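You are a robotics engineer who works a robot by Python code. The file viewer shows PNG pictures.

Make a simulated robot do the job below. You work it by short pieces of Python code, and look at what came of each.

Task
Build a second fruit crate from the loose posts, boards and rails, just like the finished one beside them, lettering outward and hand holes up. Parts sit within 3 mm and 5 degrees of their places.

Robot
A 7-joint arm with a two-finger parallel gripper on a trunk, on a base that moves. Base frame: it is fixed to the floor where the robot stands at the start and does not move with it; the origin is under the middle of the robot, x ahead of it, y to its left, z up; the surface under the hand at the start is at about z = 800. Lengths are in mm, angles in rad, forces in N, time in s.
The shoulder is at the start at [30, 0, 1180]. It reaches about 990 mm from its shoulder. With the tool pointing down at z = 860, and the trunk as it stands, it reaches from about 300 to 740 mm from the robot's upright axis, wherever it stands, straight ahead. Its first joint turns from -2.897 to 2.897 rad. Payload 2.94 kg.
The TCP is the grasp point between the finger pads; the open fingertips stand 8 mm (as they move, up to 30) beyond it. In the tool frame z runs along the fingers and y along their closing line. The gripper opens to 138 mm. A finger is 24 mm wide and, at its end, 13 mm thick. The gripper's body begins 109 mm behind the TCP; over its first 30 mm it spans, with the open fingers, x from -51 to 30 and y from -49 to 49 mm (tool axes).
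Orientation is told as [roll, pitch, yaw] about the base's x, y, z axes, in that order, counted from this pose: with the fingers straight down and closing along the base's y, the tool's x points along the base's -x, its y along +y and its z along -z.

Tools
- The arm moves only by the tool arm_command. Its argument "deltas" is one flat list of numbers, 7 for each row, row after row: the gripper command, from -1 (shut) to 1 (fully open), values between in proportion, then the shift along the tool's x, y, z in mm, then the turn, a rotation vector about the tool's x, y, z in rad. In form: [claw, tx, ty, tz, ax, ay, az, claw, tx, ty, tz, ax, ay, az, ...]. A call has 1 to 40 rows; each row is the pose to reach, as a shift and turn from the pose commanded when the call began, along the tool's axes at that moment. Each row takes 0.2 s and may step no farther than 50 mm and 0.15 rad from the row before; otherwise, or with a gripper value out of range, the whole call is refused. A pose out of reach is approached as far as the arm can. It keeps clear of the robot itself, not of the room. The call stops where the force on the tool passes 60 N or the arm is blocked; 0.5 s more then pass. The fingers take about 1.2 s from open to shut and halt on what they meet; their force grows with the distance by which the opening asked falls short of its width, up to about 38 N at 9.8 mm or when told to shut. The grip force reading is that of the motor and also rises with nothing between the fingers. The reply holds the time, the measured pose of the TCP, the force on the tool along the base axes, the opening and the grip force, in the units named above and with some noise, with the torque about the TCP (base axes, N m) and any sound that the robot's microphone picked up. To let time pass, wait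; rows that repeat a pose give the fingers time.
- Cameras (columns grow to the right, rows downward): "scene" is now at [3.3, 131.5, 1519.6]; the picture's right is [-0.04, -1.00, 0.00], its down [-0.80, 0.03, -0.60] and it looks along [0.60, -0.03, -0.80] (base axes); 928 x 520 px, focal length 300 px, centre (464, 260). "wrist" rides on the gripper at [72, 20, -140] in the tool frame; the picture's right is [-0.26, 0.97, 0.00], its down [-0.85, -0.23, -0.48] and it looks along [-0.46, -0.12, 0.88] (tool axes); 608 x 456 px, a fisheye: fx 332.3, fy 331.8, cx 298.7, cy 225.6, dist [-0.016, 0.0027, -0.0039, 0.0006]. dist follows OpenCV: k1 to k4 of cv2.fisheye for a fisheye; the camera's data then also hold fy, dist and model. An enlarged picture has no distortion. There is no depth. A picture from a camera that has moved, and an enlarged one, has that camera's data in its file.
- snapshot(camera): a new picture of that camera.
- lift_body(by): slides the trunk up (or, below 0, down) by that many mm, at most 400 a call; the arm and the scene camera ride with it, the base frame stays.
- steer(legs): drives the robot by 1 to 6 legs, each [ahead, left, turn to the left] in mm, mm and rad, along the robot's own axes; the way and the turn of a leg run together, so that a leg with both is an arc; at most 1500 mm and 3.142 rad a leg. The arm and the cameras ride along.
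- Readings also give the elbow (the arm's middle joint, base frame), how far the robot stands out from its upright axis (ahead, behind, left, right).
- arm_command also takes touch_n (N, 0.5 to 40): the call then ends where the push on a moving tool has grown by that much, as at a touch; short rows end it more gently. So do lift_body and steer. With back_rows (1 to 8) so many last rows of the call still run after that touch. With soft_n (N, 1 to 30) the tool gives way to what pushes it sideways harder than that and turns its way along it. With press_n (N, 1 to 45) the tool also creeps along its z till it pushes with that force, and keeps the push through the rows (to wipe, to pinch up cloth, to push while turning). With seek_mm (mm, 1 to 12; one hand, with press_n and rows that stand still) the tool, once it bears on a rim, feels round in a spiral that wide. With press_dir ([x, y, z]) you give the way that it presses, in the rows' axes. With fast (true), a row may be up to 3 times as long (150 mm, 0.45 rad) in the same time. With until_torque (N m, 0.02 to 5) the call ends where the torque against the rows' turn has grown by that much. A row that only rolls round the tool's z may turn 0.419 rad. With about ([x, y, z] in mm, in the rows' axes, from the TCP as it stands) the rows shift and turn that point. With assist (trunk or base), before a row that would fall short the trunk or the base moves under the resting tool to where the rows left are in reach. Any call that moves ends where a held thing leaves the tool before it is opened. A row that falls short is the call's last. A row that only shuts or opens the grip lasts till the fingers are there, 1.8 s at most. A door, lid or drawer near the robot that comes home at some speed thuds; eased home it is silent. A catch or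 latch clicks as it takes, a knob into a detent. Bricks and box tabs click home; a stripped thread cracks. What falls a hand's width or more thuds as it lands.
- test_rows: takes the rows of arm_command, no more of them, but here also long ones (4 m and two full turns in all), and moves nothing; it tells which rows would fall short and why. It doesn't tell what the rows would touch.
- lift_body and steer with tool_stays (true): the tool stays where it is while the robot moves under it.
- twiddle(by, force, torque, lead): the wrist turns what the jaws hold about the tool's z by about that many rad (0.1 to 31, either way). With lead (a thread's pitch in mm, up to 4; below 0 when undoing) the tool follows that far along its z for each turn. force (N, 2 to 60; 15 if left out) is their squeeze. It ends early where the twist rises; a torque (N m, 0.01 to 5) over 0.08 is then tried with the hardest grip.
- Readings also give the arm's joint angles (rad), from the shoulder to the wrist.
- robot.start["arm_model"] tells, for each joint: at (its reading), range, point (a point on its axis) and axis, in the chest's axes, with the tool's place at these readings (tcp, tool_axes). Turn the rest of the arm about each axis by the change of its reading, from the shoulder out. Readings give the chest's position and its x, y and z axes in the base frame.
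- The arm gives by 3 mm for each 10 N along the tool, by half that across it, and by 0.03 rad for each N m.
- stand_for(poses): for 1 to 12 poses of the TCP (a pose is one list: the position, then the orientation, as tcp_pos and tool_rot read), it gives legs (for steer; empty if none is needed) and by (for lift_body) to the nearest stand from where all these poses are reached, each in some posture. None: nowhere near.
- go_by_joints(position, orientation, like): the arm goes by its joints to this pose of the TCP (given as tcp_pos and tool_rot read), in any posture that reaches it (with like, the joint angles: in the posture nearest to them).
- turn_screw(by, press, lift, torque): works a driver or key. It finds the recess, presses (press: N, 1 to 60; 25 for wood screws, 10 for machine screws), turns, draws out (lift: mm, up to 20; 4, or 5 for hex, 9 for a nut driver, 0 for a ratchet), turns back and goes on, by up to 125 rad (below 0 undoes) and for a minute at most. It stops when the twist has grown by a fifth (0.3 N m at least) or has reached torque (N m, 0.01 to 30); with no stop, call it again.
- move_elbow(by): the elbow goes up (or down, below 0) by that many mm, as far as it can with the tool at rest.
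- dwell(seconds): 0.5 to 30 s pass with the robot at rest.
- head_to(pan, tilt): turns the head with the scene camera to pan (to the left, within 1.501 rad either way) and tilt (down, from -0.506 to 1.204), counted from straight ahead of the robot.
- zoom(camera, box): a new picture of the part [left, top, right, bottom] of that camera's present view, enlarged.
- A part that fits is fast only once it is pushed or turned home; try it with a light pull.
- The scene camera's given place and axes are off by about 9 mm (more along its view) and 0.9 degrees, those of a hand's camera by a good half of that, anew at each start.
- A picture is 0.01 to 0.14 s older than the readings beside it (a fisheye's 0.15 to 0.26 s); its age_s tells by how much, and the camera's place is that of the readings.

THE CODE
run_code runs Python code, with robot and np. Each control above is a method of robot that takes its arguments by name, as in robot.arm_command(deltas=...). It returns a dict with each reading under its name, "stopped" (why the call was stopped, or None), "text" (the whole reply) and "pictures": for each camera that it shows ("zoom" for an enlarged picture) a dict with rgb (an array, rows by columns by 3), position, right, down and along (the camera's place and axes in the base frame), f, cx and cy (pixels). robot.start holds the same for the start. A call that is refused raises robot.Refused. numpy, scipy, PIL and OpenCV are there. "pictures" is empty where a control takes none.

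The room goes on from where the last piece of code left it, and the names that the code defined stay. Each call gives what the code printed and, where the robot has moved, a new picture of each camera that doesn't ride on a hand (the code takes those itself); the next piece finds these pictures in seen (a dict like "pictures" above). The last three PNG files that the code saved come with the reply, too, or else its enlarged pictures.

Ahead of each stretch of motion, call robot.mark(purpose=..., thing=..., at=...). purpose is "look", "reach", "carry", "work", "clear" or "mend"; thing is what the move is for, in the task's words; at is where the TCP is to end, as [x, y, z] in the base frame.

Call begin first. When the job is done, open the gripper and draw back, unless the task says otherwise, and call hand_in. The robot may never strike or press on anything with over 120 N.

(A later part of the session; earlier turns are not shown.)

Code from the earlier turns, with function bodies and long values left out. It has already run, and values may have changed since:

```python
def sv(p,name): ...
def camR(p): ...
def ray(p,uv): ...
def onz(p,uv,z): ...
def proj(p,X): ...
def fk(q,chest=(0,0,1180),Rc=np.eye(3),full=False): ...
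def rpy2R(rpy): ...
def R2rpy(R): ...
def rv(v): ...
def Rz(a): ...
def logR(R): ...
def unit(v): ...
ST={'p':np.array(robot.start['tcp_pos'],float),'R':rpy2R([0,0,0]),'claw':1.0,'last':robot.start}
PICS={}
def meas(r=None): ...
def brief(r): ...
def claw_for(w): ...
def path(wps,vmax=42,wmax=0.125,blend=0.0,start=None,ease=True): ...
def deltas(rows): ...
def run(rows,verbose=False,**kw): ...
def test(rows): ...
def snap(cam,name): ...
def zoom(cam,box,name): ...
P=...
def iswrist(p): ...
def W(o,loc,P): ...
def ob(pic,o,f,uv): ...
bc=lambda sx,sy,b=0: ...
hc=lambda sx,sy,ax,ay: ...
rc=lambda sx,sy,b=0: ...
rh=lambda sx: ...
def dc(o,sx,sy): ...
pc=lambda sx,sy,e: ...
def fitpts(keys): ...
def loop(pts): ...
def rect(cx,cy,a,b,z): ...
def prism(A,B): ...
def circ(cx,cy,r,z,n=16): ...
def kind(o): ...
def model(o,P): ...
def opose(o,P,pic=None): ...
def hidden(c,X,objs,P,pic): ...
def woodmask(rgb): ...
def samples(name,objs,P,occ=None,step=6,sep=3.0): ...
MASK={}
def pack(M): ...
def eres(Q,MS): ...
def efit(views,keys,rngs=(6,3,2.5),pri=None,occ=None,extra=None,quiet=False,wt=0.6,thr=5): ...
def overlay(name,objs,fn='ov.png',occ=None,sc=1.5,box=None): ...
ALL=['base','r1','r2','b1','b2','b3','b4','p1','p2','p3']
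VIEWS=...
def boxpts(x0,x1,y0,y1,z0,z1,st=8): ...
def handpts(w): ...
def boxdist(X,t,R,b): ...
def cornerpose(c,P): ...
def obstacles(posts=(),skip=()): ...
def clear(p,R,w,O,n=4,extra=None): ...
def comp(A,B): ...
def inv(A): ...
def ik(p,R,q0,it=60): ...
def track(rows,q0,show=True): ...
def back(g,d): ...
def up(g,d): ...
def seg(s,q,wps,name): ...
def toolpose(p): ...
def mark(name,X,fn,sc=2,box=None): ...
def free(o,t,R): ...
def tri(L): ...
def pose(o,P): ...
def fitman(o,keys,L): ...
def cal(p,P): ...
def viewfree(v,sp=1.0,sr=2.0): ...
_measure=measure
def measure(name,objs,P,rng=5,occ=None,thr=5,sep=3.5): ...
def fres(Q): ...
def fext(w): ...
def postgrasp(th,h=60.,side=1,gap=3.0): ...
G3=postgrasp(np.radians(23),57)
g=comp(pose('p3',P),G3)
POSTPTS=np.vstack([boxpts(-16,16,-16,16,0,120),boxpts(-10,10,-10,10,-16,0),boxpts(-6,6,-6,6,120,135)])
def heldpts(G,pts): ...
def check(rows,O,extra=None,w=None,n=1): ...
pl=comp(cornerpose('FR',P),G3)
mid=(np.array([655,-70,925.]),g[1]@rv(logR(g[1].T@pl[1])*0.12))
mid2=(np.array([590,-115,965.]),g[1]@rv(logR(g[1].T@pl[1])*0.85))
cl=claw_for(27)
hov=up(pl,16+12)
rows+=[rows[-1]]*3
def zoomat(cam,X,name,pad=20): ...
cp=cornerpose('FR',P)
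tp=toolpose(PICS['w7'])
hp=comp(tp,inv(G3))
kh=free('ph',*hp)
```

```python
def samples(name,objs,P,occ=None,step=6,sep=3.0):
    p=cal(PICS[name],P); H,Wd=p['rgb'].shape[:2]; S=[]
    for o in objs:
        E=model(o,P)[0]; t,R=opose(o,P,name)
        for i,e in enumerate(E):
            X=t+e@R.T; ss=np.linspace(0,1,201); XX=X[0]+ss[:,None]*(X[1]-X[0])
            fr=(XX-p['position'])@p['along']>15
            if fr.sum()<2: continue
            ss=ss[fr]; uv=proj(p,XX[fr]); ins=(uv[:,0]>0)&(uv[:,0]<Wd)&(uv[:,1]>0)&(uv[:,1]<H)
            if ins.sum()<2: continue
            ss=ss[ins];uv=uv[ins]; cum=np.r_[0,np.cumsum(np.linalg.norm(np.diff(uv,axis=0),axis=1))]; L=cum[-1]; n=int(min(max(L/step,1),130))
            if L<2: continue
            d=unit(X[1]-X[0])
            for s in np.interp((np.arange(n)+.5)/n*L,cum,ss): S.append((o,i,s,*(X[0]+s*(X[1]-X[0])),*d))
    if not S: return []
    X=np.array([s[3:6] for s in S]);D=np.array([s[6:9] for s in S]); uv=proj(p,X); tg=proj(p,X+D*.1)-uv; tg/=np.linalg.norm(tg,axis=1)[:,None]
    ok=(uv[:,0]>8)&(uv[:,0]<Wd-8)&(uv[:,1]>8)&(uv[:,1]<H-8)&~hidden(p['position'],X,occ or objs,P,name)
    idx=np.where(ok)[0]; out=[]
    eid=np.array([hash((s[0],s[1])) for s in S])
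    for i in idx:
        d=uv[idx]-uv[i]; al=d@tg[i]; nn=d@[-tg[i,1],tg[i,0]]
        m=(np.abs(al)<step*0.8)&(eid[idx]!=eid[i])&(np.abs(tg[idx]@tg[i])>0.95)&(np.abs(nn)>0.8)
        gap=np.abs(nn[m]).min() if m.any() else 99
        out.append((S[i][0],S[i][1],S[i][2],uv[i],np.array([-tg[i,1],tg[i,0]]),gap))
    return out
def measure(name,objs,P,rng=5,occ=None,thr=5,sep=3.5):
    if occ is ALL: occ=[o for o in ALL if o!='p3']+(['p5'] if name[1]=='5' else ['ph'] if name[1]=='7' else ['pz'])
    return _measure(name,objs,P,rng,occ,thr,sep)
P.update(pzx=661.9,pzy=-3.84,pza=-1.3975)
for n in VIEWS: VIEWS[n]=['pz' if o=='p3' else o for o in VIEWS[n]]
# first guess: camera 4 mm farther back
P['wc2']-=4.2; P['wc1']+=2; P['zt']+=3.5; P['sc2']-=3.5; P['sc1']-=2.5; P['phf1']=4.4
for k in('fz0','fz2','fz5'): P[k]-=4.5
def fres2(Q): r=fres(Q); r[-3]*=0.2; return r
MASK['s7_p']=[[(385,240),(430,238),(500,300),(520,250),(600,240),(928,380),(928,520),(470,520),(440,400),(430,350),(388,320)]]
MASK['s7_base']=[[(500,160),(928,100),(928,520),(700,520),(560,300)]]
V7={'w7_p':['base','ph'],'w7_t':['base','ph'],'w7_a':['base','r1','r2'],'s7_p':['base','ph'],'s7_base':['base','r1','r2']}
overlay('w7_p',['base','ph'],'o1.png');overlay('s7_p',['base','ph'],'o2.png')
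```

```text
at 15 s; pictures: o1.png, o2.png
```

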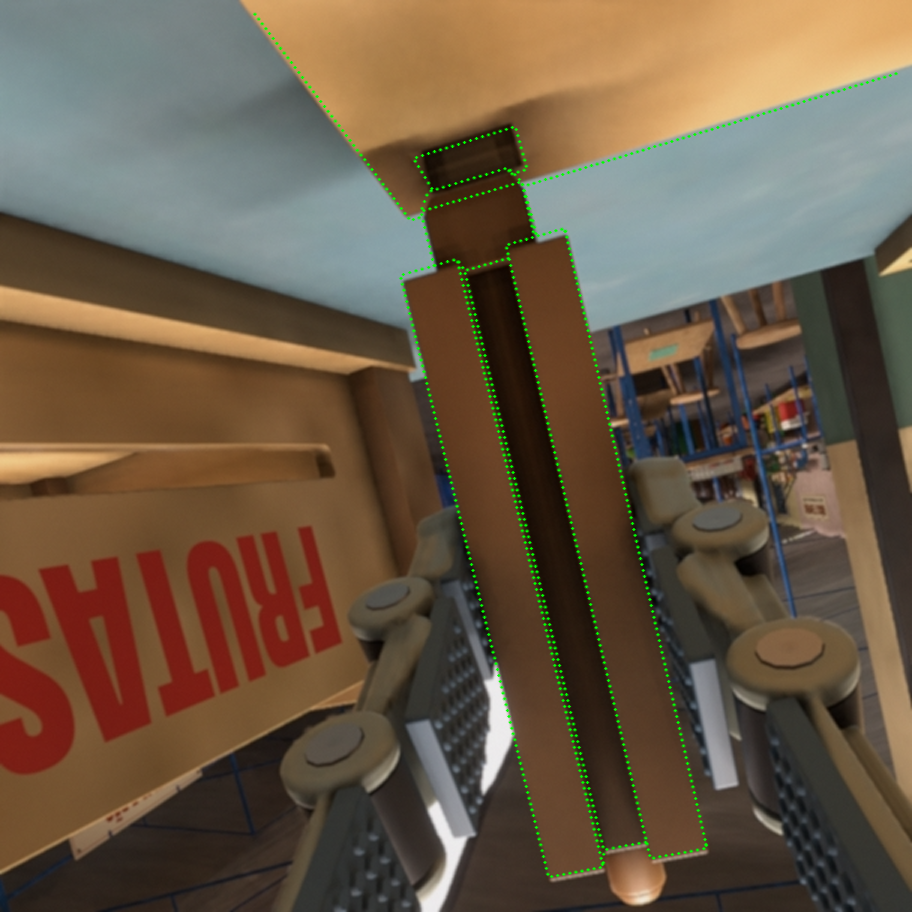

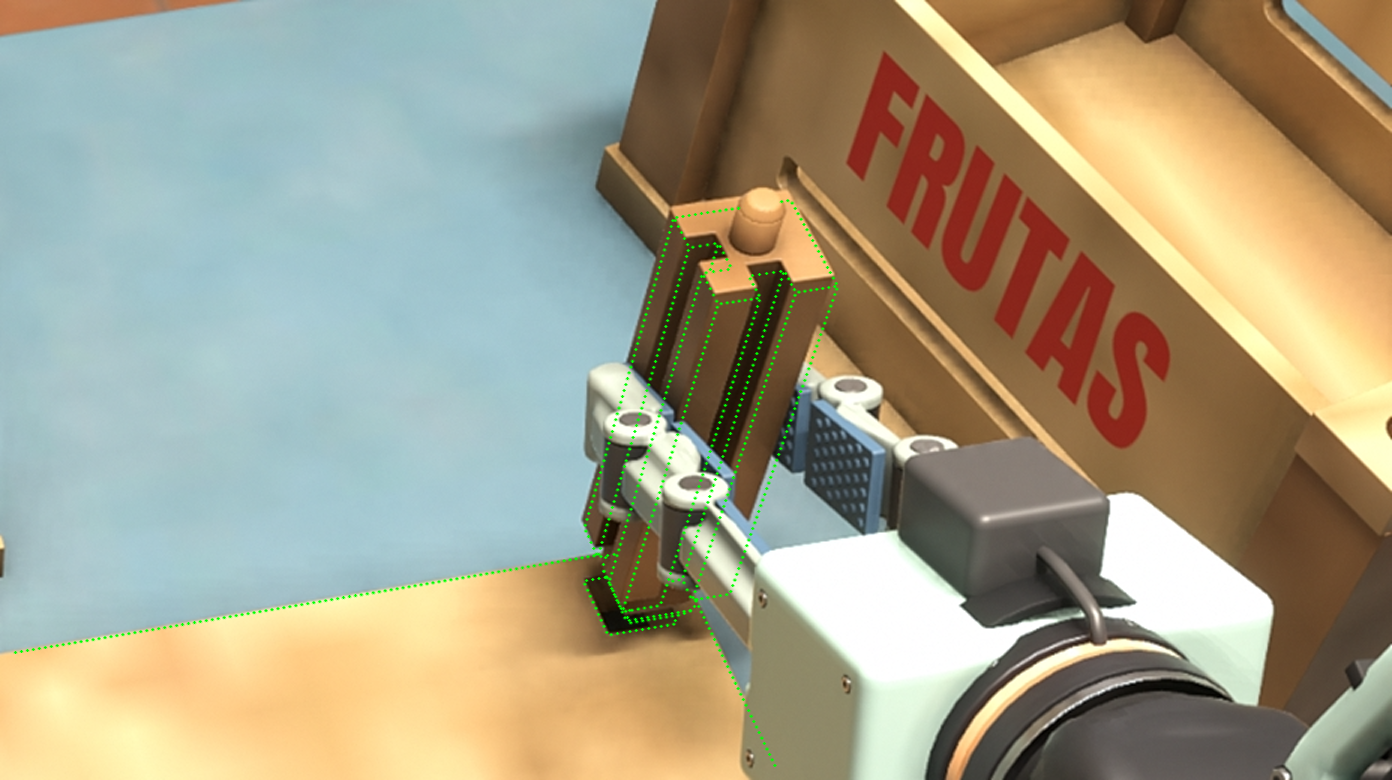

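```python
P['phf2']=1.3; P['phf1']=3.0
vk=viewfree('w7',0.4,1.0)+viewfree('s7',0.3,0.4)
MASK['w7_p']=[[(180,608),(186,480),(280,335),(305,335),(345,490),(330,608)],[(417,300),(470,300),(580,430),(608,608),(490,608),(455,470)]]
efit({'w7_p':['ph'],'w7_t':['ph'],'s7_p':['ph']},kh,rngs=(8,4),occ=ALL,thr=2.5)
VIEWS.update(V7)
keys=[k for k in P if k not in('bz','PL','PD','CH','p3x','p3y','p3a') and 'p3f' not in k]
MS=efit(VIEWS,keys,occ=ALL,rngs=(4,2.5),extra=fres2,thr=3)
def report(o,target):
    t,R=opose(o,P); T=target; e=T[1].T@(t-T[0]); w=logR(T[1].T@R)
    print(o,'offset in target frame',e,'rot mrad',w*1000,'| base axes',t-T[0]); return t,R
hp=report('ph',cornerpose('FR',P)); print('tenon tip',cornerpose('FR',P)[1].T@(hp[0]+hp[1]@[0,0,-16]-cornerpose('FR',P)[0]))
overlay('w7_t',['base','ph'],'o1.png');overlay('s7_p',['base','ph'],'o2.png')
```

```text
phf0=0.02±0.05 phf1=3.07±0.21 phf2=0.33±0.07 phf3=18.17±1.83 phf4=-1.39±0.68 phf5=3.09±3.28
w7_p/ph:247,0.73 w7_t/ph:262,1.09 s7_p/ph:211,0.50
zt=799.78±0.36 T=17.75±0.10 BW=224.10±0.11 BL=304.02±0.16 hx=93.15±0.07 hy=133.13±0.08 hs=20.73±0.08 bx=478.10±0.10 by=-18.75±0.19 ba=0.1675±0.0007 RL=222.29±0.21 RW=31.96±0.07 RT=13.43±0.08 r1x=704.88±0.23 r1y=168.90±0.27 r1a=0.1843±0.0010 r2x=730.32±0.19 r2y=79.38±0.29 r2a=0.1693±0.0008 LL=247.97±0.29 EL=167.91±0.21 BT=7.58±0.06 BH=119.66±0.23 PW=31.68±0.03 PH=119.78±0.10 GW=9.33±0.04 GD=7.88±0.09 TW=19.90±0.06 TL=16.19±0.10 TC=1.99±0.11 b1x=316.29±0.24 b1y=374.00±0.23 b1a=0.1691±0.0008 b1l=-0.0079±0.0021 b2x=377.44±0.26 b2y=384.52±0.22 b2a=0.1687±0.0009 b2l=-0.0020±0.0021 b3x=438.70±0.29 b3y=394.90±0.21 b3a=0.1684±0.0015 b3l=0.0003±0.0031 b4x=499.87±0.33 b4y=405.36±0.23 b4a=0.1692±0.0018 b4l=-0.0017±0.0043 wc0=-7.00±0.12 wc1=-3.90±0.30 wc2=4.81±0.38 wc3=-1.03±0.30 wc4=-4.24±0.41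 wc5=-7.30±0.54 sc0=9.95±0.57 sc1=-7.76±0.52 sc2=-24.95±0.57 sc3=-15.53±0.52 sc4=-10.13±0.66 sc5=-0.20±0.53 p1x=743.85±0.38 p1y=365.28±0.31 p1a=3.3102±0.0017 p2x=754.43±0.32 p2y=279.53±0.30 p2a=3.4934±0.0015 TCL=3.97±0.10 RH=12.92±0.12 p4x=431.11±0.49 p4y=-485.94±0.61 p4a=1.7536±0.0031 p5x=664.50±0.11 p5y=-15.86±0.27 p5a=-1.3867±0.0010 w1v0=-0.64±0.34 w1v1=1.02±0.43 w1v2=-0.44±0.20 w1v3=4.16±0.92 w1v4=-2.96±0.72 w1v5=-1.42±0.61 w2v0=-0.92±0.19 w2v1=1.53±0.26 w2v2=-0.53±0.18 w2v3=0.47±0.83 w2v4=0.14±0.59 w2v5=-0.18±0.50 s2v0=0.09±0.54 s2v1=0.05±0.52 s2v2=-0.17±0.42 s2v3=0.00±0.57 s2v4=0.03±0.57 s2v5=0.14±0.54 s1v0=-0.06±0.38 s1v1=-0.44±0.33 s1v2=0.40±0.27 s1v3=-0.52±0.35 s1v4=-0.08±0.39 s1v5=0.40±0.32 fx=13.22±0.23 fd=14.31±0.15 fz0=-28.61±0.50 fz2=-8.05±0.59 fz5=-9.63±0.51 fL=40.69±0.21 fT=36.03±0.48 fw=12.03±0.22 fw2=61.63±0.34 phf0=0.20±0.26 phf1=3.03±0.31 phf2=0.03±0.40 phf3=3.46±2.44 phf4=0.09±0.81 phf5=0.40±3.17 pzx=662.00±0.14 pzy=-4.31±0.28 pza=-1.3976±0.0008 w7v0=0.04±0.25 w7v1=-0.00±0.30 w7v2=-0.38±0.35 w7v3=-0.16±0.74 w7v4=0.41±0.75 w7v5=-0.75±0.67 s7v0=-0.01±0.24 s7v1=0.02±0.23 s7v2=-0.03±0.26 s7v3=-0.06±0.25 s7v4=-0.01±0.26 s7v5=-0.08±0.35
s1_base/base:237,0.07 s1_base/p2:85,0.15 s1_base/pz:137,0.23 s1_base/r1:55,0.07 s1_base/r2:56,0.11 s1_a/p1:102,0.18 s1_a/p2:127,0.15 s1_a/pz:132,0.23 s1_a/r1:108,0.09 s1_a/r2:138,0.11 s1_b/b1:215,0.10 s1_b/b2:164,0.10 s1_b/b3:104,0.14 s1_b/b4:67,0.11 s1_crate/pz:129,0.22 w0_a/b1:221,0.20 w0_a/b2:213,0.09 w0_a/b3:147,0.19 w0_a/b4:132,0.13 w0_b/b1:93,0.15 w0_b/b2:120,0.13 w0_b/b3:75,0.21 w0_b/b4:60,0.18 w0_b/base:146,0.21 w0_b/p1:68,0.23 w0_b/p2:129,0.26 w0_b/pz:77,0.43 w0_b/r1:124,0.18 w0_b/r2:126,0.20 w1_base/base:325,0.10 w1_base/pz:166,0.23 w1_base/r1:37,0.17 w1_base/r2:51,0.07 w1_p3/pz:511,0.15 w1_a/b2:85,0.21 w1_a/b3:70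,0.14 w1_a/b4:94,0.14 w1_a/p1:168,0.25 w1_a/p2:60,0.18 w1_a/r1:98,0.16 w2_a/base:107,0.06 w2_a/pz:233,0.25 w2_a/r1:91,0.20 w2_a/r2:249,0.12 w2_b/base:267,0.08 w2_b/r2:51,0.14 w2_p3/pz:502,0.32 s2_base/base:231,0.07 s2_base/p2:84,0.14 s2_base/r1:60,0.10 s2_base/r2:63,0.06 s2_p4/p4:131,0.47 w5_a/base:76,0.08 w5_a/p5:177,0.26 w5_a/r1:27,0.28 w5_a/r2:256,0.11 w5_b/base:265,0.39 w5_b/r2:74,0.15 w5_p/p5:281,0.36 s5_base/base:205,0.08 s5_base/p2:84,0.15 s5_base/r1:60,0.09 s5_base/r2:64,0.07 s5_f/p5:299,0.28 s0_c/base:133,0.06 s0_a/p1:102,0.15 s0_a/p2:126,0.13 s0_a/r1:109,0.08 s0_a/r2:127,0.08 w7_p/base:94,0.20 w7_p/ph:234,0.39 w7_t/base:147,0.24 w7_t/ph:233,0.40 w7_a/base:126,0.19 w7_a/r1:89,0.26 w7_a/r2:118,0.27 s7_p/base:53,0.12 s7_p/ph:202,0.22 s7_base/base:113,0.05 s7_base/r1:79,0.14 s7_base/r2:49,0.18
ph offset in target frame [-0.03  4.07 25.71] rot mrad [ 5.08 -4.15 -4.71] | base axes [-4.   -0.71 25.71]
tenon tip [0.03 4.15 9.71]
at 15 s; pictures: o1.png, o2.png
```

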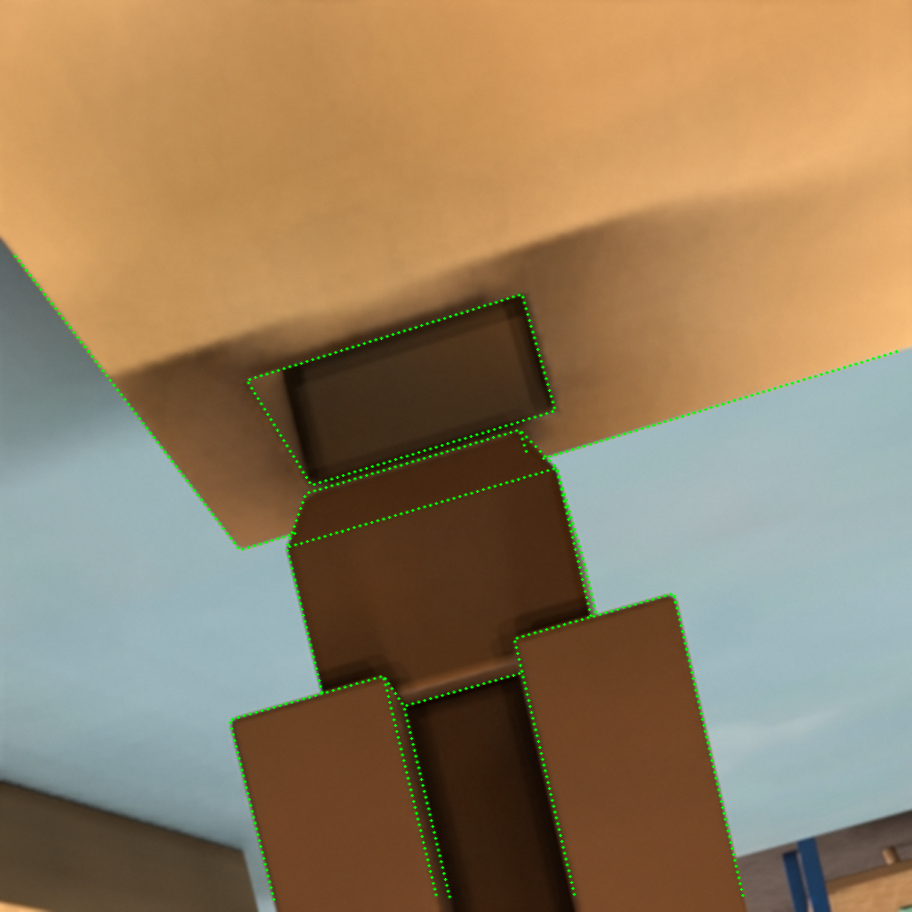

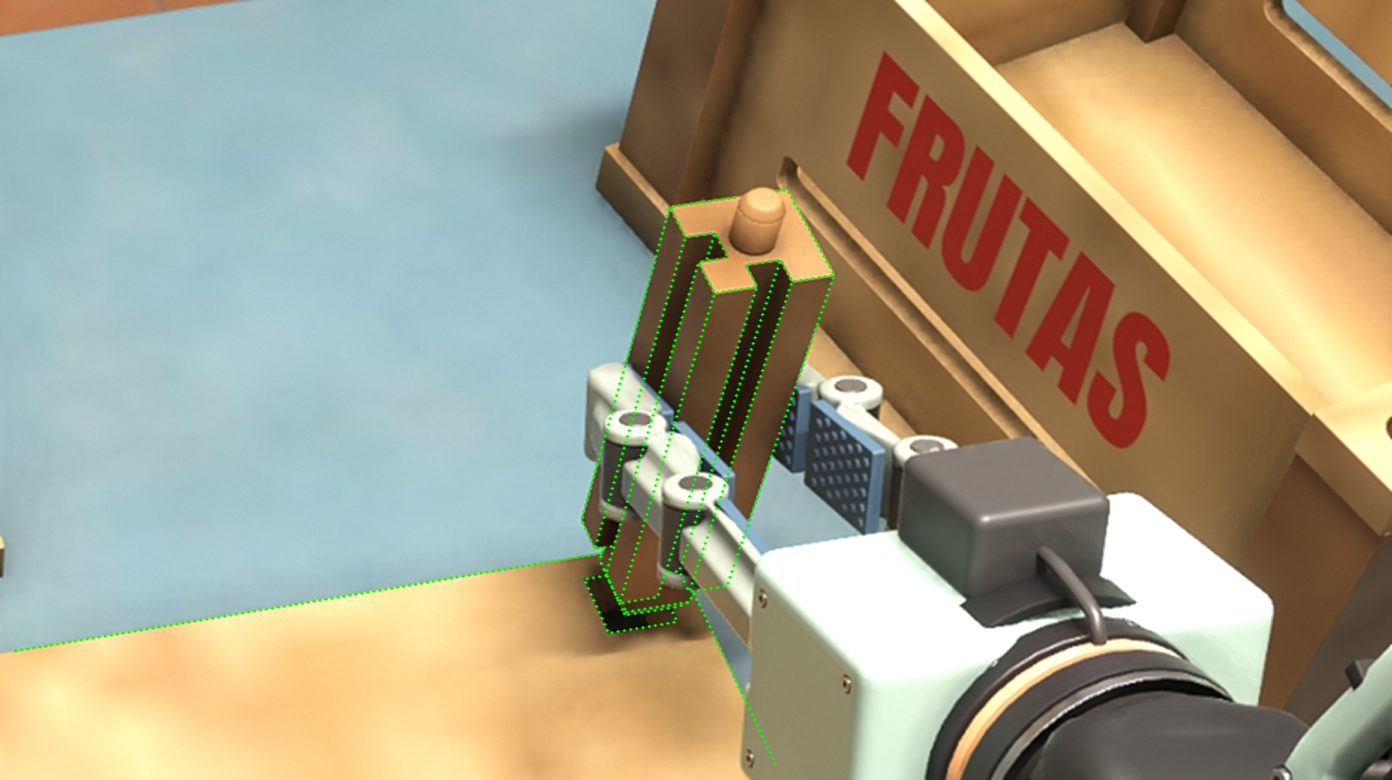

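```python
def corrected(held,target):
    return comp(comp(target,inv(held)),(ST['p'],ST['R']))
seat=corrected(hp,cornerpose('FR',P)); print(seat[0],ST['p'])
rows=[(*up(seat,d),cl) for d in(22,19,15,11,7,4,1.5,-0.5,-1.5)]
rows[0]=((rows[0][0]*0.65+up((ST['p'],0),-3.7)[0]*0.35),rows[0][1],cl)
robot.mark(purpose='carry',thing='post',at=[float(x) for x in seat[0]])
r=run(rows,verbose=True,touch_n=9)
zoom('wrist',[215,40,355,160],'w8_t'); zoomat('scene',cp[0]+np.array([[0,0,-10],[0,0,170]]),'s8_p',15);
```

```text
[ 576.29 -136.31  882.88] [ 572.65 -137.16  908.67]
t: 17.0
tcp_pos: [575.7, -136.4, 883.9]
tool_rot: [-0.016, -1.178, 0.187]
ft_force: [-1.7, -1.0, 6.6]
ft_torque: [-0.01, 0.01, -0.02]
width: 32.0
finger_force: 16.6
joint angles: [0.724, 1.04, 0.188, 2.15, -0.724, -1.094, -0.169]
elbow: [276.4, -213.6, 1334.4]
joints allow a turn about the tool's z of: [5.411, -4.538]
trunk travel left (down, up): [-400.0, 54.0]
robot x, y, heading: [-1.8, 4.2, 0.0]
stands out: [612.0, 283.0, 283.0, 283.0]
chest position: [-2.2, -0.2, 1180.5]
chest axes: [[1.0, 0.0, 0.0007], [0.0, 1.0, 0.0], [-0.0007, 0.0, 1.0]]
head pan, tilt: [-0.042, 0.93]
  err [-0.59 -0.09  2.52] [-1.31 -3.89  0.05] mrad
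at 17 s; pictures: scene, w8_t.png, s8_p.png
```

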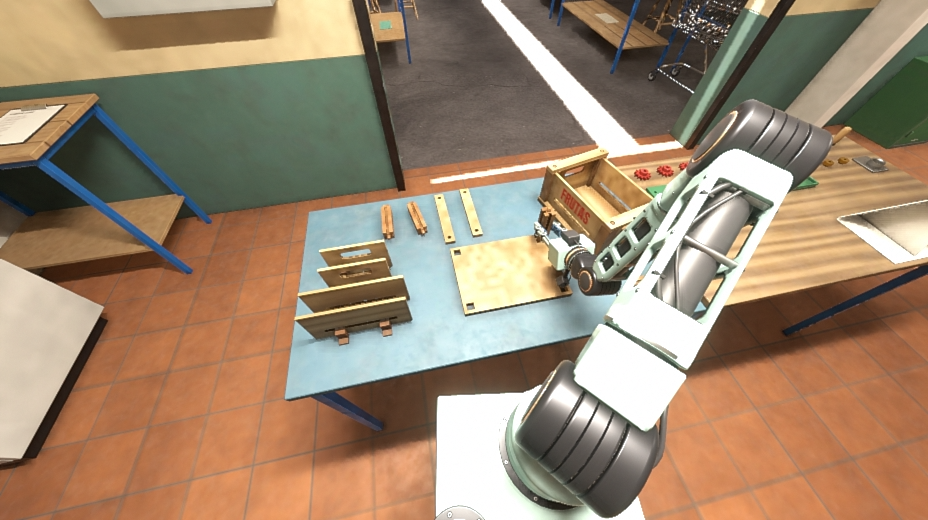

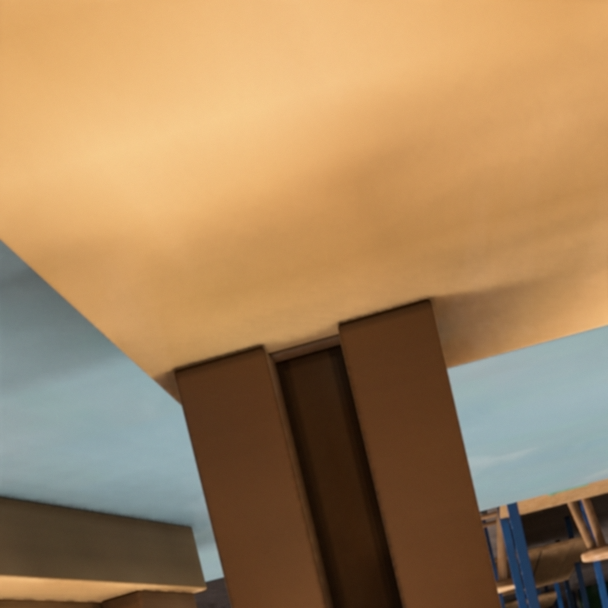

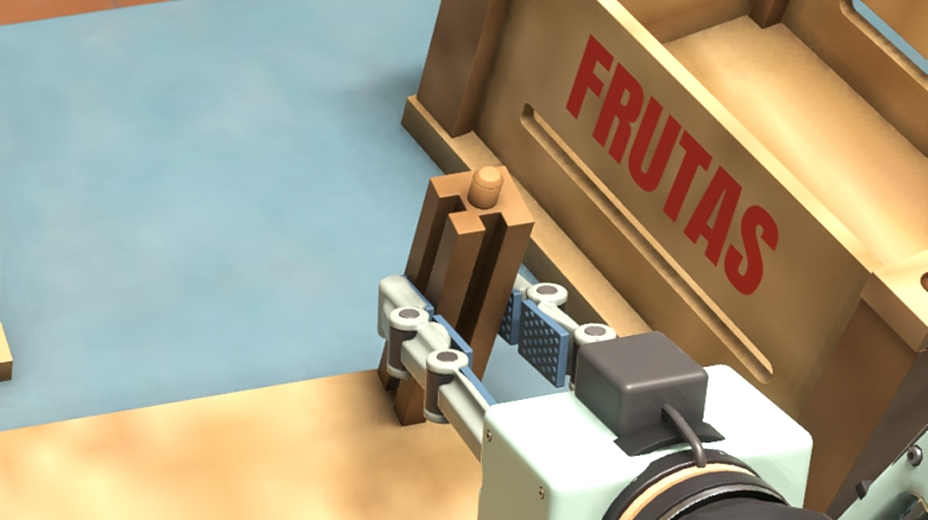

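```python
c=cal(PICS['w1_crate'],P); zt=P['zt']
A=onz(c,(103,248),zt+152);B=onz(c,(530,300),zt+152); ca=np.arctan2(*(B-A)[1::-1]); CR=((A+B)/2+Rz(ca)@[0,-93,0],ca); print(CR)
def postgrasp(th,h=60.,side=1,gap=3.0):
    z=np.array([0,-np.cos(th),-np.sin(th)]); x=side*np.array([0,np.sin(th),-np.cos(th)]); R=np.c_[x,np.cross(z,x),z]
    up=28.3*np.cos(th)+12*np.sin(th)+gap-16
    return np.array([0,up,h+up*np.tan(th)]),R
ALL.remove('p3'); PLACED=['FR']
def slerp(A,B,s): return A@rv(logR(A.T@B)*s)
def fixclaw(rows,c): return [(p,R,c) for p,R,_ in rows]
G4=postgrasp(np.radians(37),62,side=-1); g=comp(pose('p4',P),G4); pre=up(g,70); print(g[0],R2rpy(g[1]))
cur=(seat[0],ST['R']); co=claw_for(64)
b1=up(back(cur,48),14)
rows=[(*cur,co),(*cur,co)]+path([(*b1,co),((452,-235,985),slerp(cur[1],g[1],0.55),co),((415,-380,950),slerp(cur[1],g[1],0.97),co),(*pre,co)],start=(*cur,co),blend=1.2,wmax=0.135); rows+=[rows[-1]]*3
print(len(rows)); check(rows,obstacles(PLACED,skip=['p4'])); q=track(rows,ST['last']['joint angles']); test(rows)
print(clear(*g,64,obstacles(PLACED,skip=['p4'])))
pl=comp(cornerpose('NR',P),G4); print(pl[0],R2rpy(pl[1]),clear(*pl,64,obstacles(PLACED,skip=['p4'])),logR(g[1].T@pl[1]))
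```

```text
(array([ 684.86, -322.6 ,  951.78]), np.float64(0.3968822681320341))
[ 417.53 -412.51  832.45] [ 0.   -0.65 -1.39]
22
0:15.0f/FR 1:15.0f/FR 2:15.0f/FR 3:15.8f/FR 4:21.7f/FR 5:29.1f/FR 6:36.2f/crate 7:28.9f/crate 8:22.9f/crate 9:31.3f/crate 10:44.6f/crate 11:36.4f/crate 12:15.9f/crate 13:24.9f/crate 14:33.8f/crate 15:49.3f/crate 16:58.3f/crate 17:59.5f/crate 18:59.0c/crate 19:59.0c/crate 20:59.0c/crate 21:59.0c/crate
 maxerr 0.7 end q [ 0.55  0.73 -0.07  2.    1.42 -0.4  -0.71] elbow [ 253.71 -141.03 1425.45] margin [2.07 1.02 2.3  0.02 1.43 0.88 2.27]
every row is in reach
[(3.5, 'fing', 'table'), (55.5, 'fing', 'crate'), (55.7, 'body', 'crate'), (57.7, 'cam', 'crate')]
[ 405.64 -148.96  892.21] [-0.    0.93  1.74] [(48.2, 'fing', 'base'), (66.0, 'fing', 'table'), (99.5, 'body', 'base'), (112.3, 'fing', 'FR')] [ 0.44  0.02 -3.1 ]
at 17 s; pictures: scene
```

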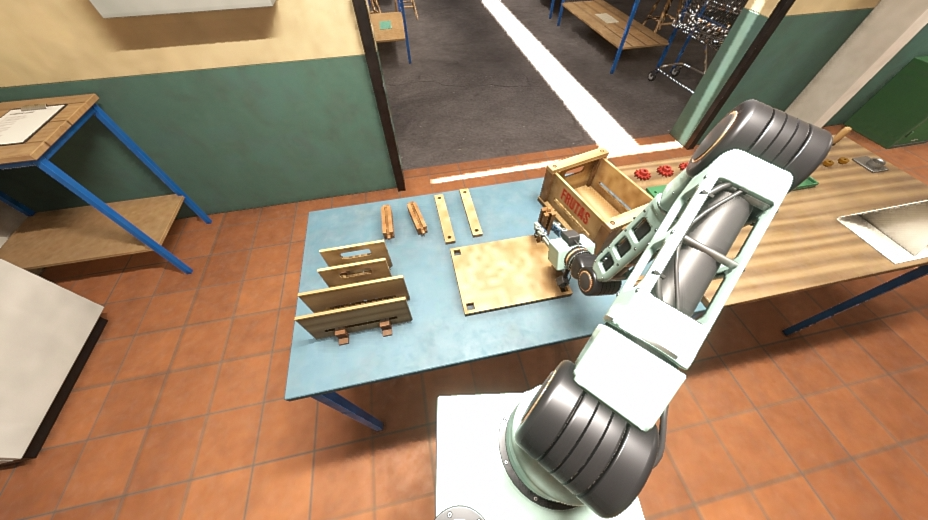

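```python
rows=[(*cur,co),(*cur,co)]+path([(*b1,co),((478,-190,975),rpy2R([0,-0.68,-0.35]),co),((430,-300,1000),rpy2R([0,-0.6,-1.05]),co),((416,-400,950),g[1],co),(*pre,co)],start=(*cur,co),blend=1.2,wmax=0.135); rows+=[rows[-1]]*3
print(len(rows)); check(rows,obstacles(PLACED,skip=['p4'])); q=track(rows,ST['last']['joint angles']); test(rows)
rowsA=rows
s,q=seg(rows[-1],q,[g],'pick4')
for sg in(1,-1):
    print('roll',sg)
    m=(np.array([400,-290,960.]),g[1]@rv([0,0,sg*1.57]))
    s2,q2=seg(s,q,[up(g,70),m,up(pl,60),pl],'NR')
    G2=postgrasp(np.radians(37),62,side=-1); g2=comp(pose('p2',P),G2); pl2=comp(cornerpose('NL',P),G2)
    m=(np.array([560,50,1050.]),slerp(pl[1],g2[1],0.5))
    s2,q2=seg(s2,q2,[up(pl,100),m,up(g2,80),g2],'pick2')
    s2,q2=seg(s2,q2,[up(g2,150),up(pl2,80),pl2],'NL')
```

```text
23
0:15.0f/FR 1:15.0f/FR 2:15.0f/FR 3:15.7f/FR 4:22.4f/FR 5:28.8f/FR 6:35.0f/FR 7:42.3f/crate 8:39.2f/crate 9:34.9f/crate 10:36.4f/crate 11:45.3f/crate 12:36.4f/crate 13:30.0f/crate 14:31.3f/crate 15:41.2f/crate 16:51.4f/crate 17:61.4f/crate 18:60.4f/crate 19:59.0c/crate 20:59.0c/crate 21:59.0c/crate 22:59.0c/crate
 maxerr 0.0 end q [ 0.05  0.88 -0.69  2.    0.81 -0.01  0.15] elbow [ 320.23  -37.13 1390.12] margin [2.09 1.02 1.73 0.12 2.05 0.9  2.84]
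every row is in reach
pick4 4 maxerr 0.0 end q [ 0.19  0.99 -0.5   1.94  0.78 -0.16  0.2 ] elbow [ 337.83  -76.76 1350.73] margin [2.67 1.06 1.91 0.57 2.06 1.84 2.81]
roll 1
NR 31 maxerr 24.0 end q [-0.89  1.05 -0.75  2.25  2.27 -0.35  2.65] elbow [ 249.64  236.89 1338.48] margin [1.66 0.34 1.08 0.14 0.59 1.23 0.02]
pick2 23 maxerr 71.5 end q [0.03 1.13 0.39 1.51 2.84 0.06 2.98] elbow [ 367.28    3.25 1305.65] margin [1.94 0.93 1.74 0.26 0.02 1.16 0.02]
NL 21 maxerr 123.1 end q [-0.02  1.25  0.29  1.15  2.84 -1.76  2.98] elbow [ 380.21   14.71 1261.49] margin [2.7  0.81 2.   0.98 0.02 0.17 0.02]
roll -1
NR 31 maxerr 0.0 end q [-1.01  1.16 -0.88  2.25 -0.4   0.26 -0.91] elbow [ 230.78  271.23 1304.92] margin [1.82 0.9  1.53 0.27 2.07 1.68 2.04]
pick2 23 maxerr 0.0 end q [-0.28  1.05  0.14  1.55  0.74 -0.14 -0.81] elbow [ 343.78   93.76 1328.98] margin [1.78 0.93 1.53 0.26 2.02 1.19 1.93]
NL 21 maxerr 0.0 end q [-0.54  1.18 -0.49  1.36  0.4   1.66 -0.24] elbow [ 332.37  161.75 1288.5 ] margin [2.16 0.88 2.01 0.95 2.05 0.25 2.19]
at 17 s; pictures: scene
```

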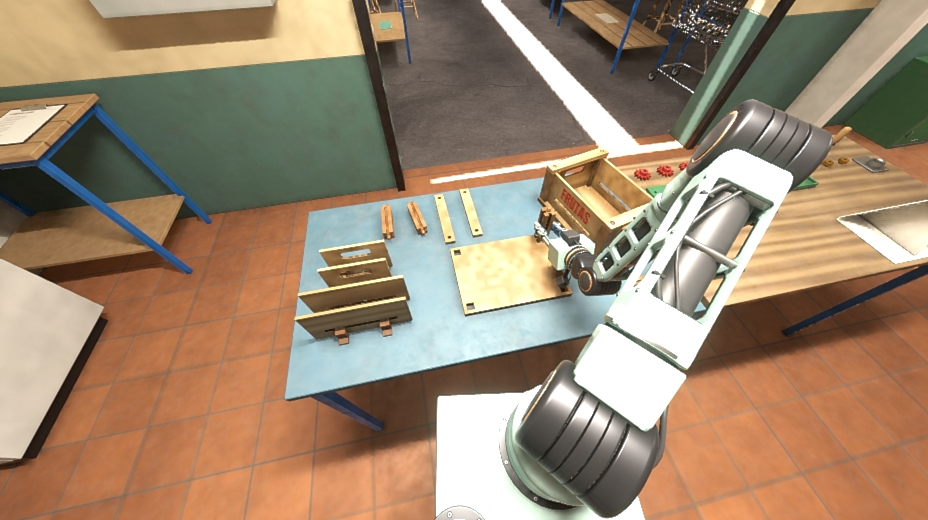

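```python
robot.mark(purpose='clear',thing='post',at=[float(x) for x in b1[0]])
r=run([(*cur,co)]+path([(*b1,co)],start=(*cur,co),vmax=35))
rows=path([((478,-190,975),rpy2R([0,-0.68,-0.35]),co),((430,-300,1000),rpy2R([0,-0.6,-1.05]),co),((416,-400,950),g[1],co),(*pre,co)],blend=1.2,wmax=0.135); rows+=[rows[-1]]*3
assert check(rows,obstacles(PLACED,skip=['p4']))>15
robot.mark(purpose='reach',thing='post',at=[float(x) for x in g[0]])
r=run(rows)
snap('wrist','w9'); pp=pose('p4',P); zoomat('wrist',pp[0]+POSTPTS@pp[1].T,'w9_p',25); zoom('scene',[500,180,720,330],'s9_a');
```

```text
t 18.4 p [ 532.1 -143.3  913.6] rot [-0.013, -1.169, 0.184] F [0.9, -0.2, 0.3] T [0.04, 0.01, 0.0] w 64.4 ff 0.0 q [0.789, 0.925, 0.159, 2.297, -0.791, -1.127, -0.161] elb [250.9, -213.6, 1367.3] stopped None
  err [-0.55  0.52 -1.81] [-1.83  5.17 -0.17] mrad
0:22.1f/FR 1:24.0f/FR 2:30.5f/FR 3:37.1f/FR 4:41.5f/crate 5:38.7f/crate 6:34.1f/crate 7:37.1f/crate 8:47.9f/crate 9:34.8f/crate 10:29.7f/crate 11:32.0f/crate 12:41.5f/crate 13:52.3f/crate 14:61.5f/crate 15:60.3f/crate 16:59.0c/crate 17:59.0c/crate 18:59.0c/crate 19:59.0c/crate
t 22.5 p [ 417.6 -411.8  901.5] rot [-0.004, -0.647, -1.388] F [-0.2, 0.2, -0.9] T [0.02, -0.02, -0.01] w 64.4 ff 0.0 q [0.051, 0.88, -0.684, 1.997, 0.949, -0.014, 0.012] elb [325.1, -36.5, 1388.6] stopped None
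  err [ 0.07  0.71 -0.95] [-1.79  2.92 -2.45] mrad
at 23 s; pictures: scene, w9.png, w9_p.png, s9_a.png
```

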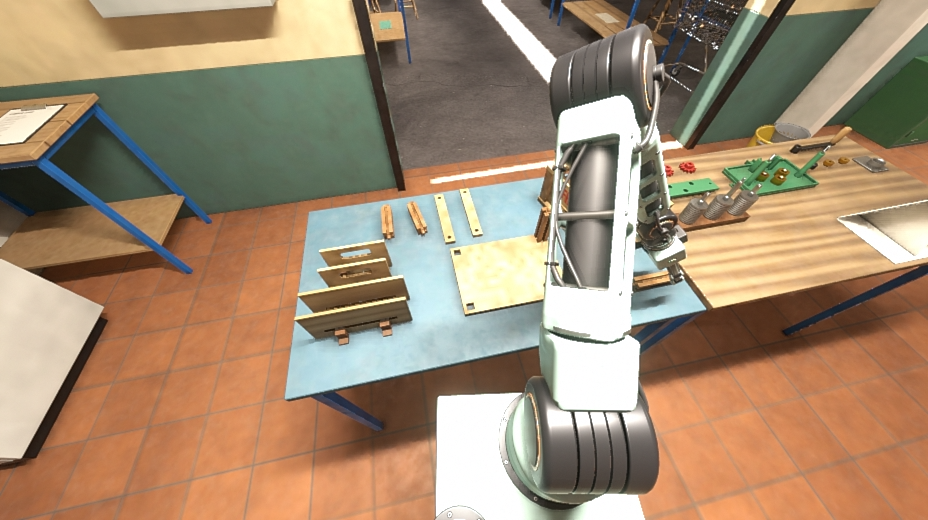

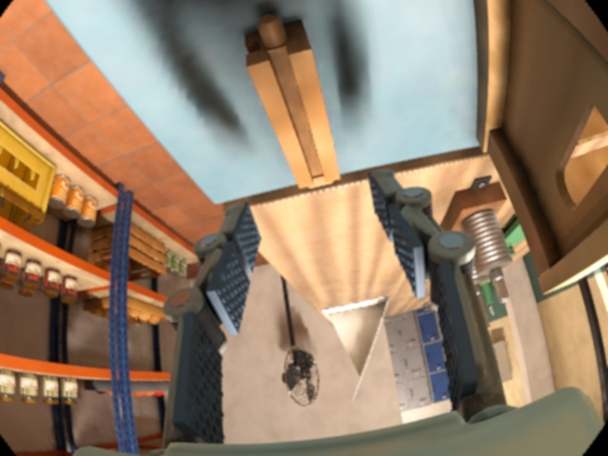

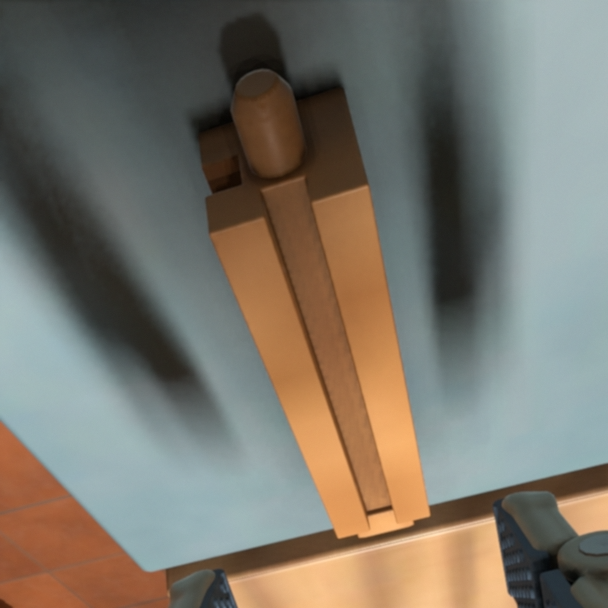

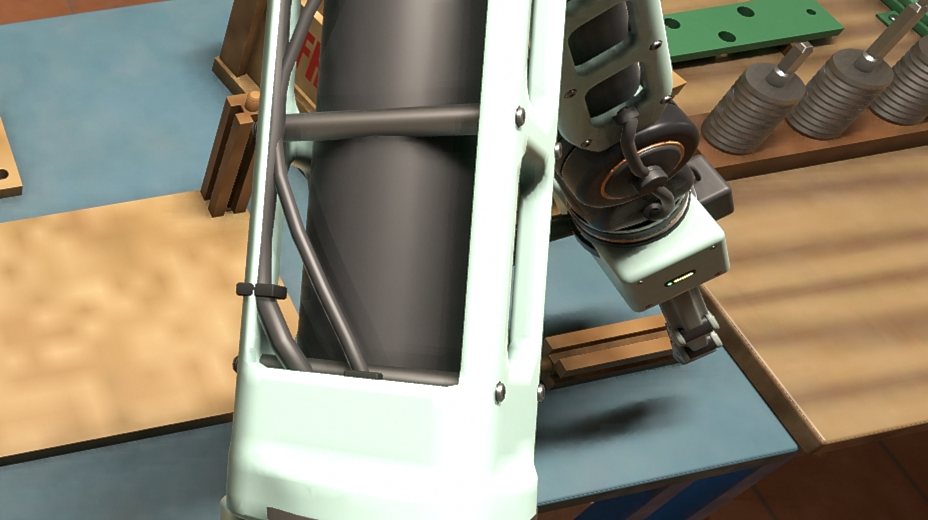

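```python
print([P[k] for k in('p4x','p4y','p4a')])
efit({'w9_p':['p4']},['p4x','p4y','p4a'],rngs=(10,5,2.5),occ=['p4'],thr=3); overlay('w9_p',['p4'],'o1.png')
g=comp(pose('p4',P),G4); print(g[0],ST['p'])
```

```text
[np.float64(431.105002129423), np.float64(-485.94321852934524), np.float64(1.753637041975413)]
p4x=430.92±0.34 p4y=-486.04±0.20 p4a=1.7266±0.0038
w9_p/p4:47,1.57
[ 419.33 -412.26  832.45] [ 417.53 -412.51  902.45]
at 23 s; pictures: o1.png
```

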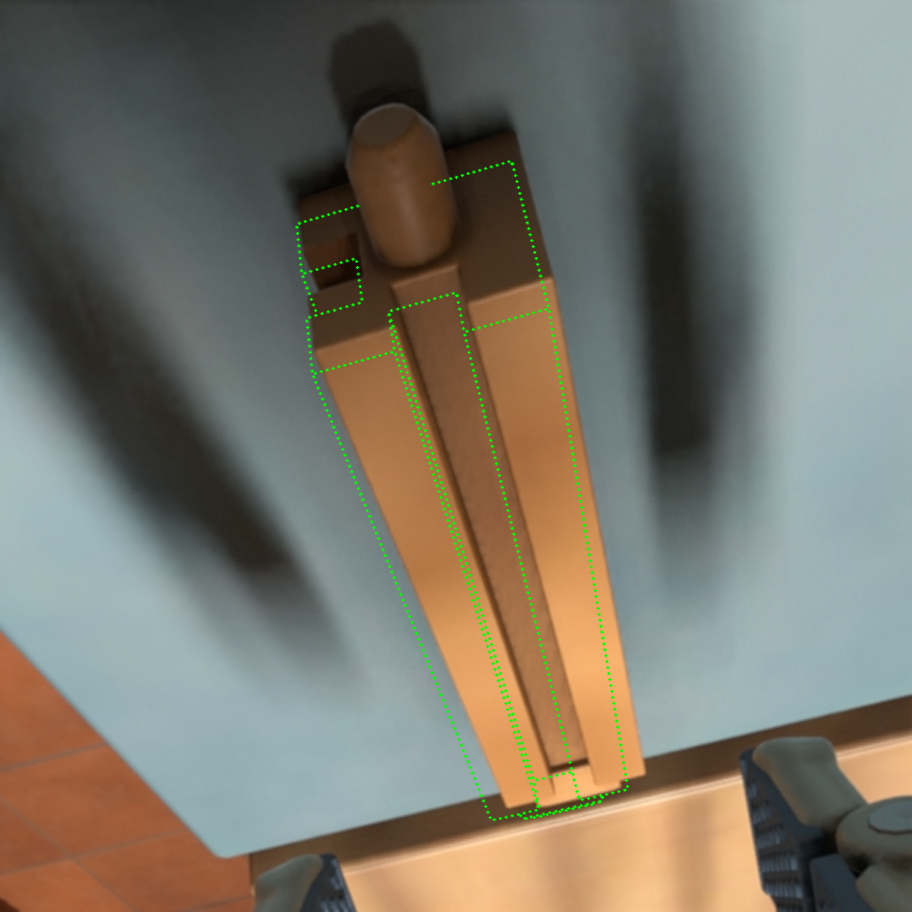

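```python
fitman('p4',['p4x','p4y','p4a'],[('w9_p',(16,16,120),(210,234)),('w9_p',(-16,16,120),(369,185)),('w9_p',(16,16,0),(338,539)),('w9_p',(-16,16,0),(430,516))])
efit({'w9_p':['p4']},['p4x','p4y','p4a'],rngs=(5,2.5),occ=['p4'],thr=3); overlay('w9_p',['p4'],'o1.png',sc=1)
g=comp(pose('p4',P),G4); print(g[0],ST['p'])
```

```text
[ 434.64 -481.92    1.75] res 1.6723326296571486
p4x=434.76±0.09 p4y=-481.78±0.06 p4a=1.7538±0.0009
w9_p/p4:329,0.28
[ 421.17 -408.35  832.45] [ 417.53 -412.51  902.45]
at 23 s; pictures: o1.png
```

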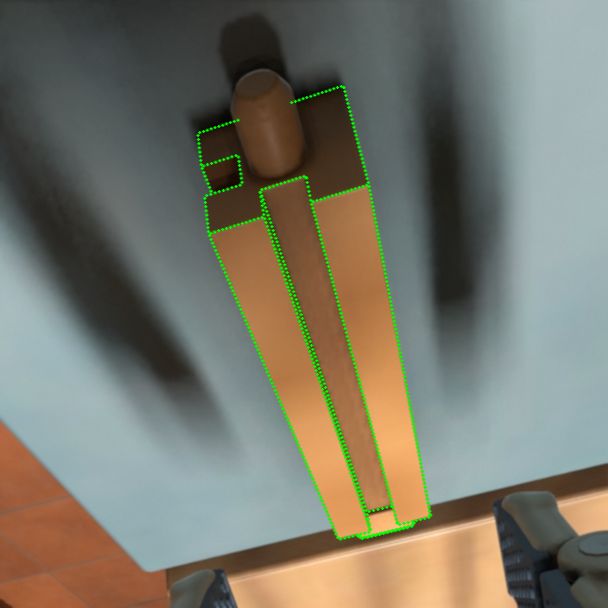

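```python
def grasp_rows(g,copen,cclose,lat=None):
    mid=(g[0]+[0,0,30],g[1],copen)
    rows=path([mid,(g[0],g[1],copen)],vmax=24,blend=0.8); return rows+[rows[-1],(g[0],g[1],cclose)]
rows=grasp_rows(g,co,cl); assert check(rows[:-1],obstacles(PLACED,skip=['p4']))>2
robot.mark(purpose='reach',thing='post',at=[float(x) for x in g[0]])
r=run(rows); snap('wrist','w10');
```

```text
0:57.6c/crate 1:50.4f/table 2:26.9f/table 3:9.4f/table 4:3.5f/table 5:3.5f/table
t 24.6 p [ 421.8 -408.3  830.9] rot [-0.004, -0.647, -1.388] F [0.6, 0.0, -1.1] T [-0.01, -0.01, -0.02] w 32.0 ff 16.0 q [0.197, 0.99, -0.476, 1.939, 0.911, -0.173, 0.063] elb [336.7, -78.5, 1351.3] stopped None
  err [ 0.63  0.05 -1.55] [-1.79  2.92 -2.66] mrad
at 25 s; pictures: scene, w10.png
```

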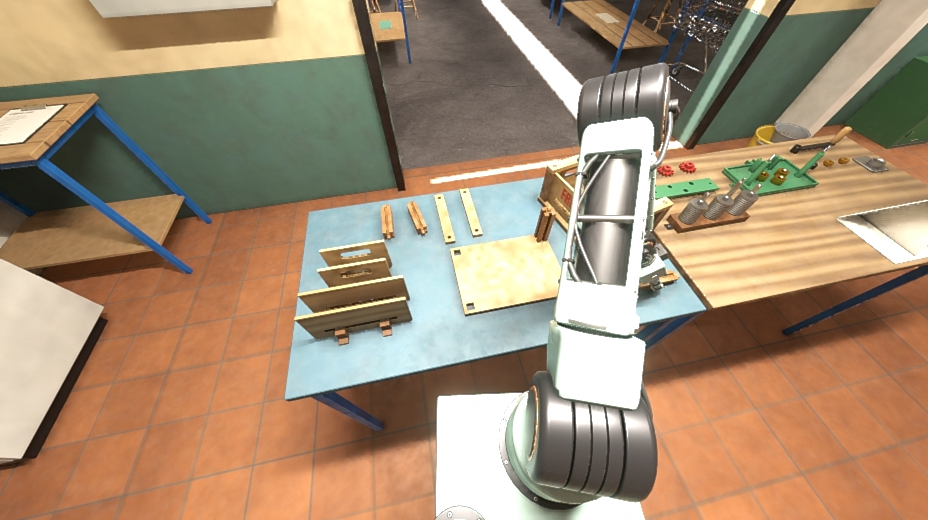

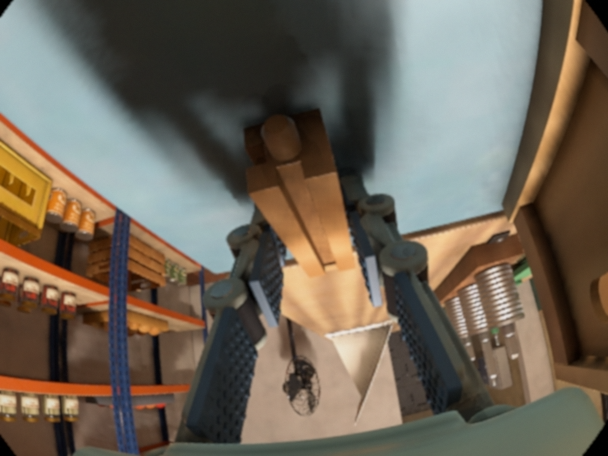

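```python
pl=comp(cornerpose('NR',P),G4); hov=up(pl,16+11)
Rm=slerp(g[1]@rv([0,0,-1.57]),pl[1]@rv([0,0,1.57]),0.5)
rows=path([(g[0]+[-3,5,45],g[1],cl),((392,-285,935),Rm,cl),(*up(hov,22),cl),(*hov,cl)],blend=1.3,wmax=0.14); rows+=[rows[-1]]*3
print(len(rows)); m=check(rows,obstacles(PLACED,skip=['p4']),heldpts(G4,POSTPTS)); track(rows,ST['last']['joint angles']); tr=test(rows)
assert m>3 and 'every row' in tr['text']
robot.mark(purpose='carry',thing='post',at=[float(x) for x in pl[0]])
r=run(rows)
snap('wrist','w11'); cp=cornerpose('NR',P)
zoomat('wrist',cp[0]+np.array([[0,0,-10],[0,0,170],[50,0,0],[-50,0,0],[0,70,0]]),'w11_p'); zoomat('scene',cp[0]+np.array([[0,0,-10],[0,0,170]]),'s11_p',15);
```

```text
30
0:9.3h/table 1:33.5h/table 2:47.4h/table 3:50.9f/table 4:53.7f/table 5:51.9b/crate 6:49.1b/crate 7:51.6b/crate 8:60.9b/crate 9:61.2h/crate 10:55.1h/crate 11:50.0h/crate 12:46.0h/crate 13:42.4h/crate 14:38.5h/crate 15:33.6h/crate 16:36.5h/crate 17:45.5h/crate 18:53.9h/table 19:50.6h/base 20:40.4h/base 21:33.8h/base 22:31.7h/base 23:31.4h/base 24:30.0h/base 25:17.6h/base 26:11.0h/base 27:11.0h/base 28:11.0h/base 29:11.0h/base
 maxerr 0.0 end q [-1.07  1.13 -0.97  2.27 -0.2   0.27 -1.15] elbow [ 214.26  277.36 1316.55] margin [1.79 0.93 1.51 0.25 1.94 1.72 1.85]
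every row is in reach
t 30.7 p [ 405.5 -148.7  917.8] rot [-0.008, 0.918, 1.733] F [-0.5, 0.2, -1.4] T [0.01, -0.02, 0.0] w 32.0 ff 15.5 q [-1.072, 1.136, -0.976, 2.283, -0.161, 0.255, -1.185] elb [216.0, 281.1, 1314.5] stopped None
  err [-0.14  0.26 -1.41] [ 7.72 -3.62  1.11] mrad
at 31 s; pictures: scene, w11.png, w11_p.png, s11_p.png
```

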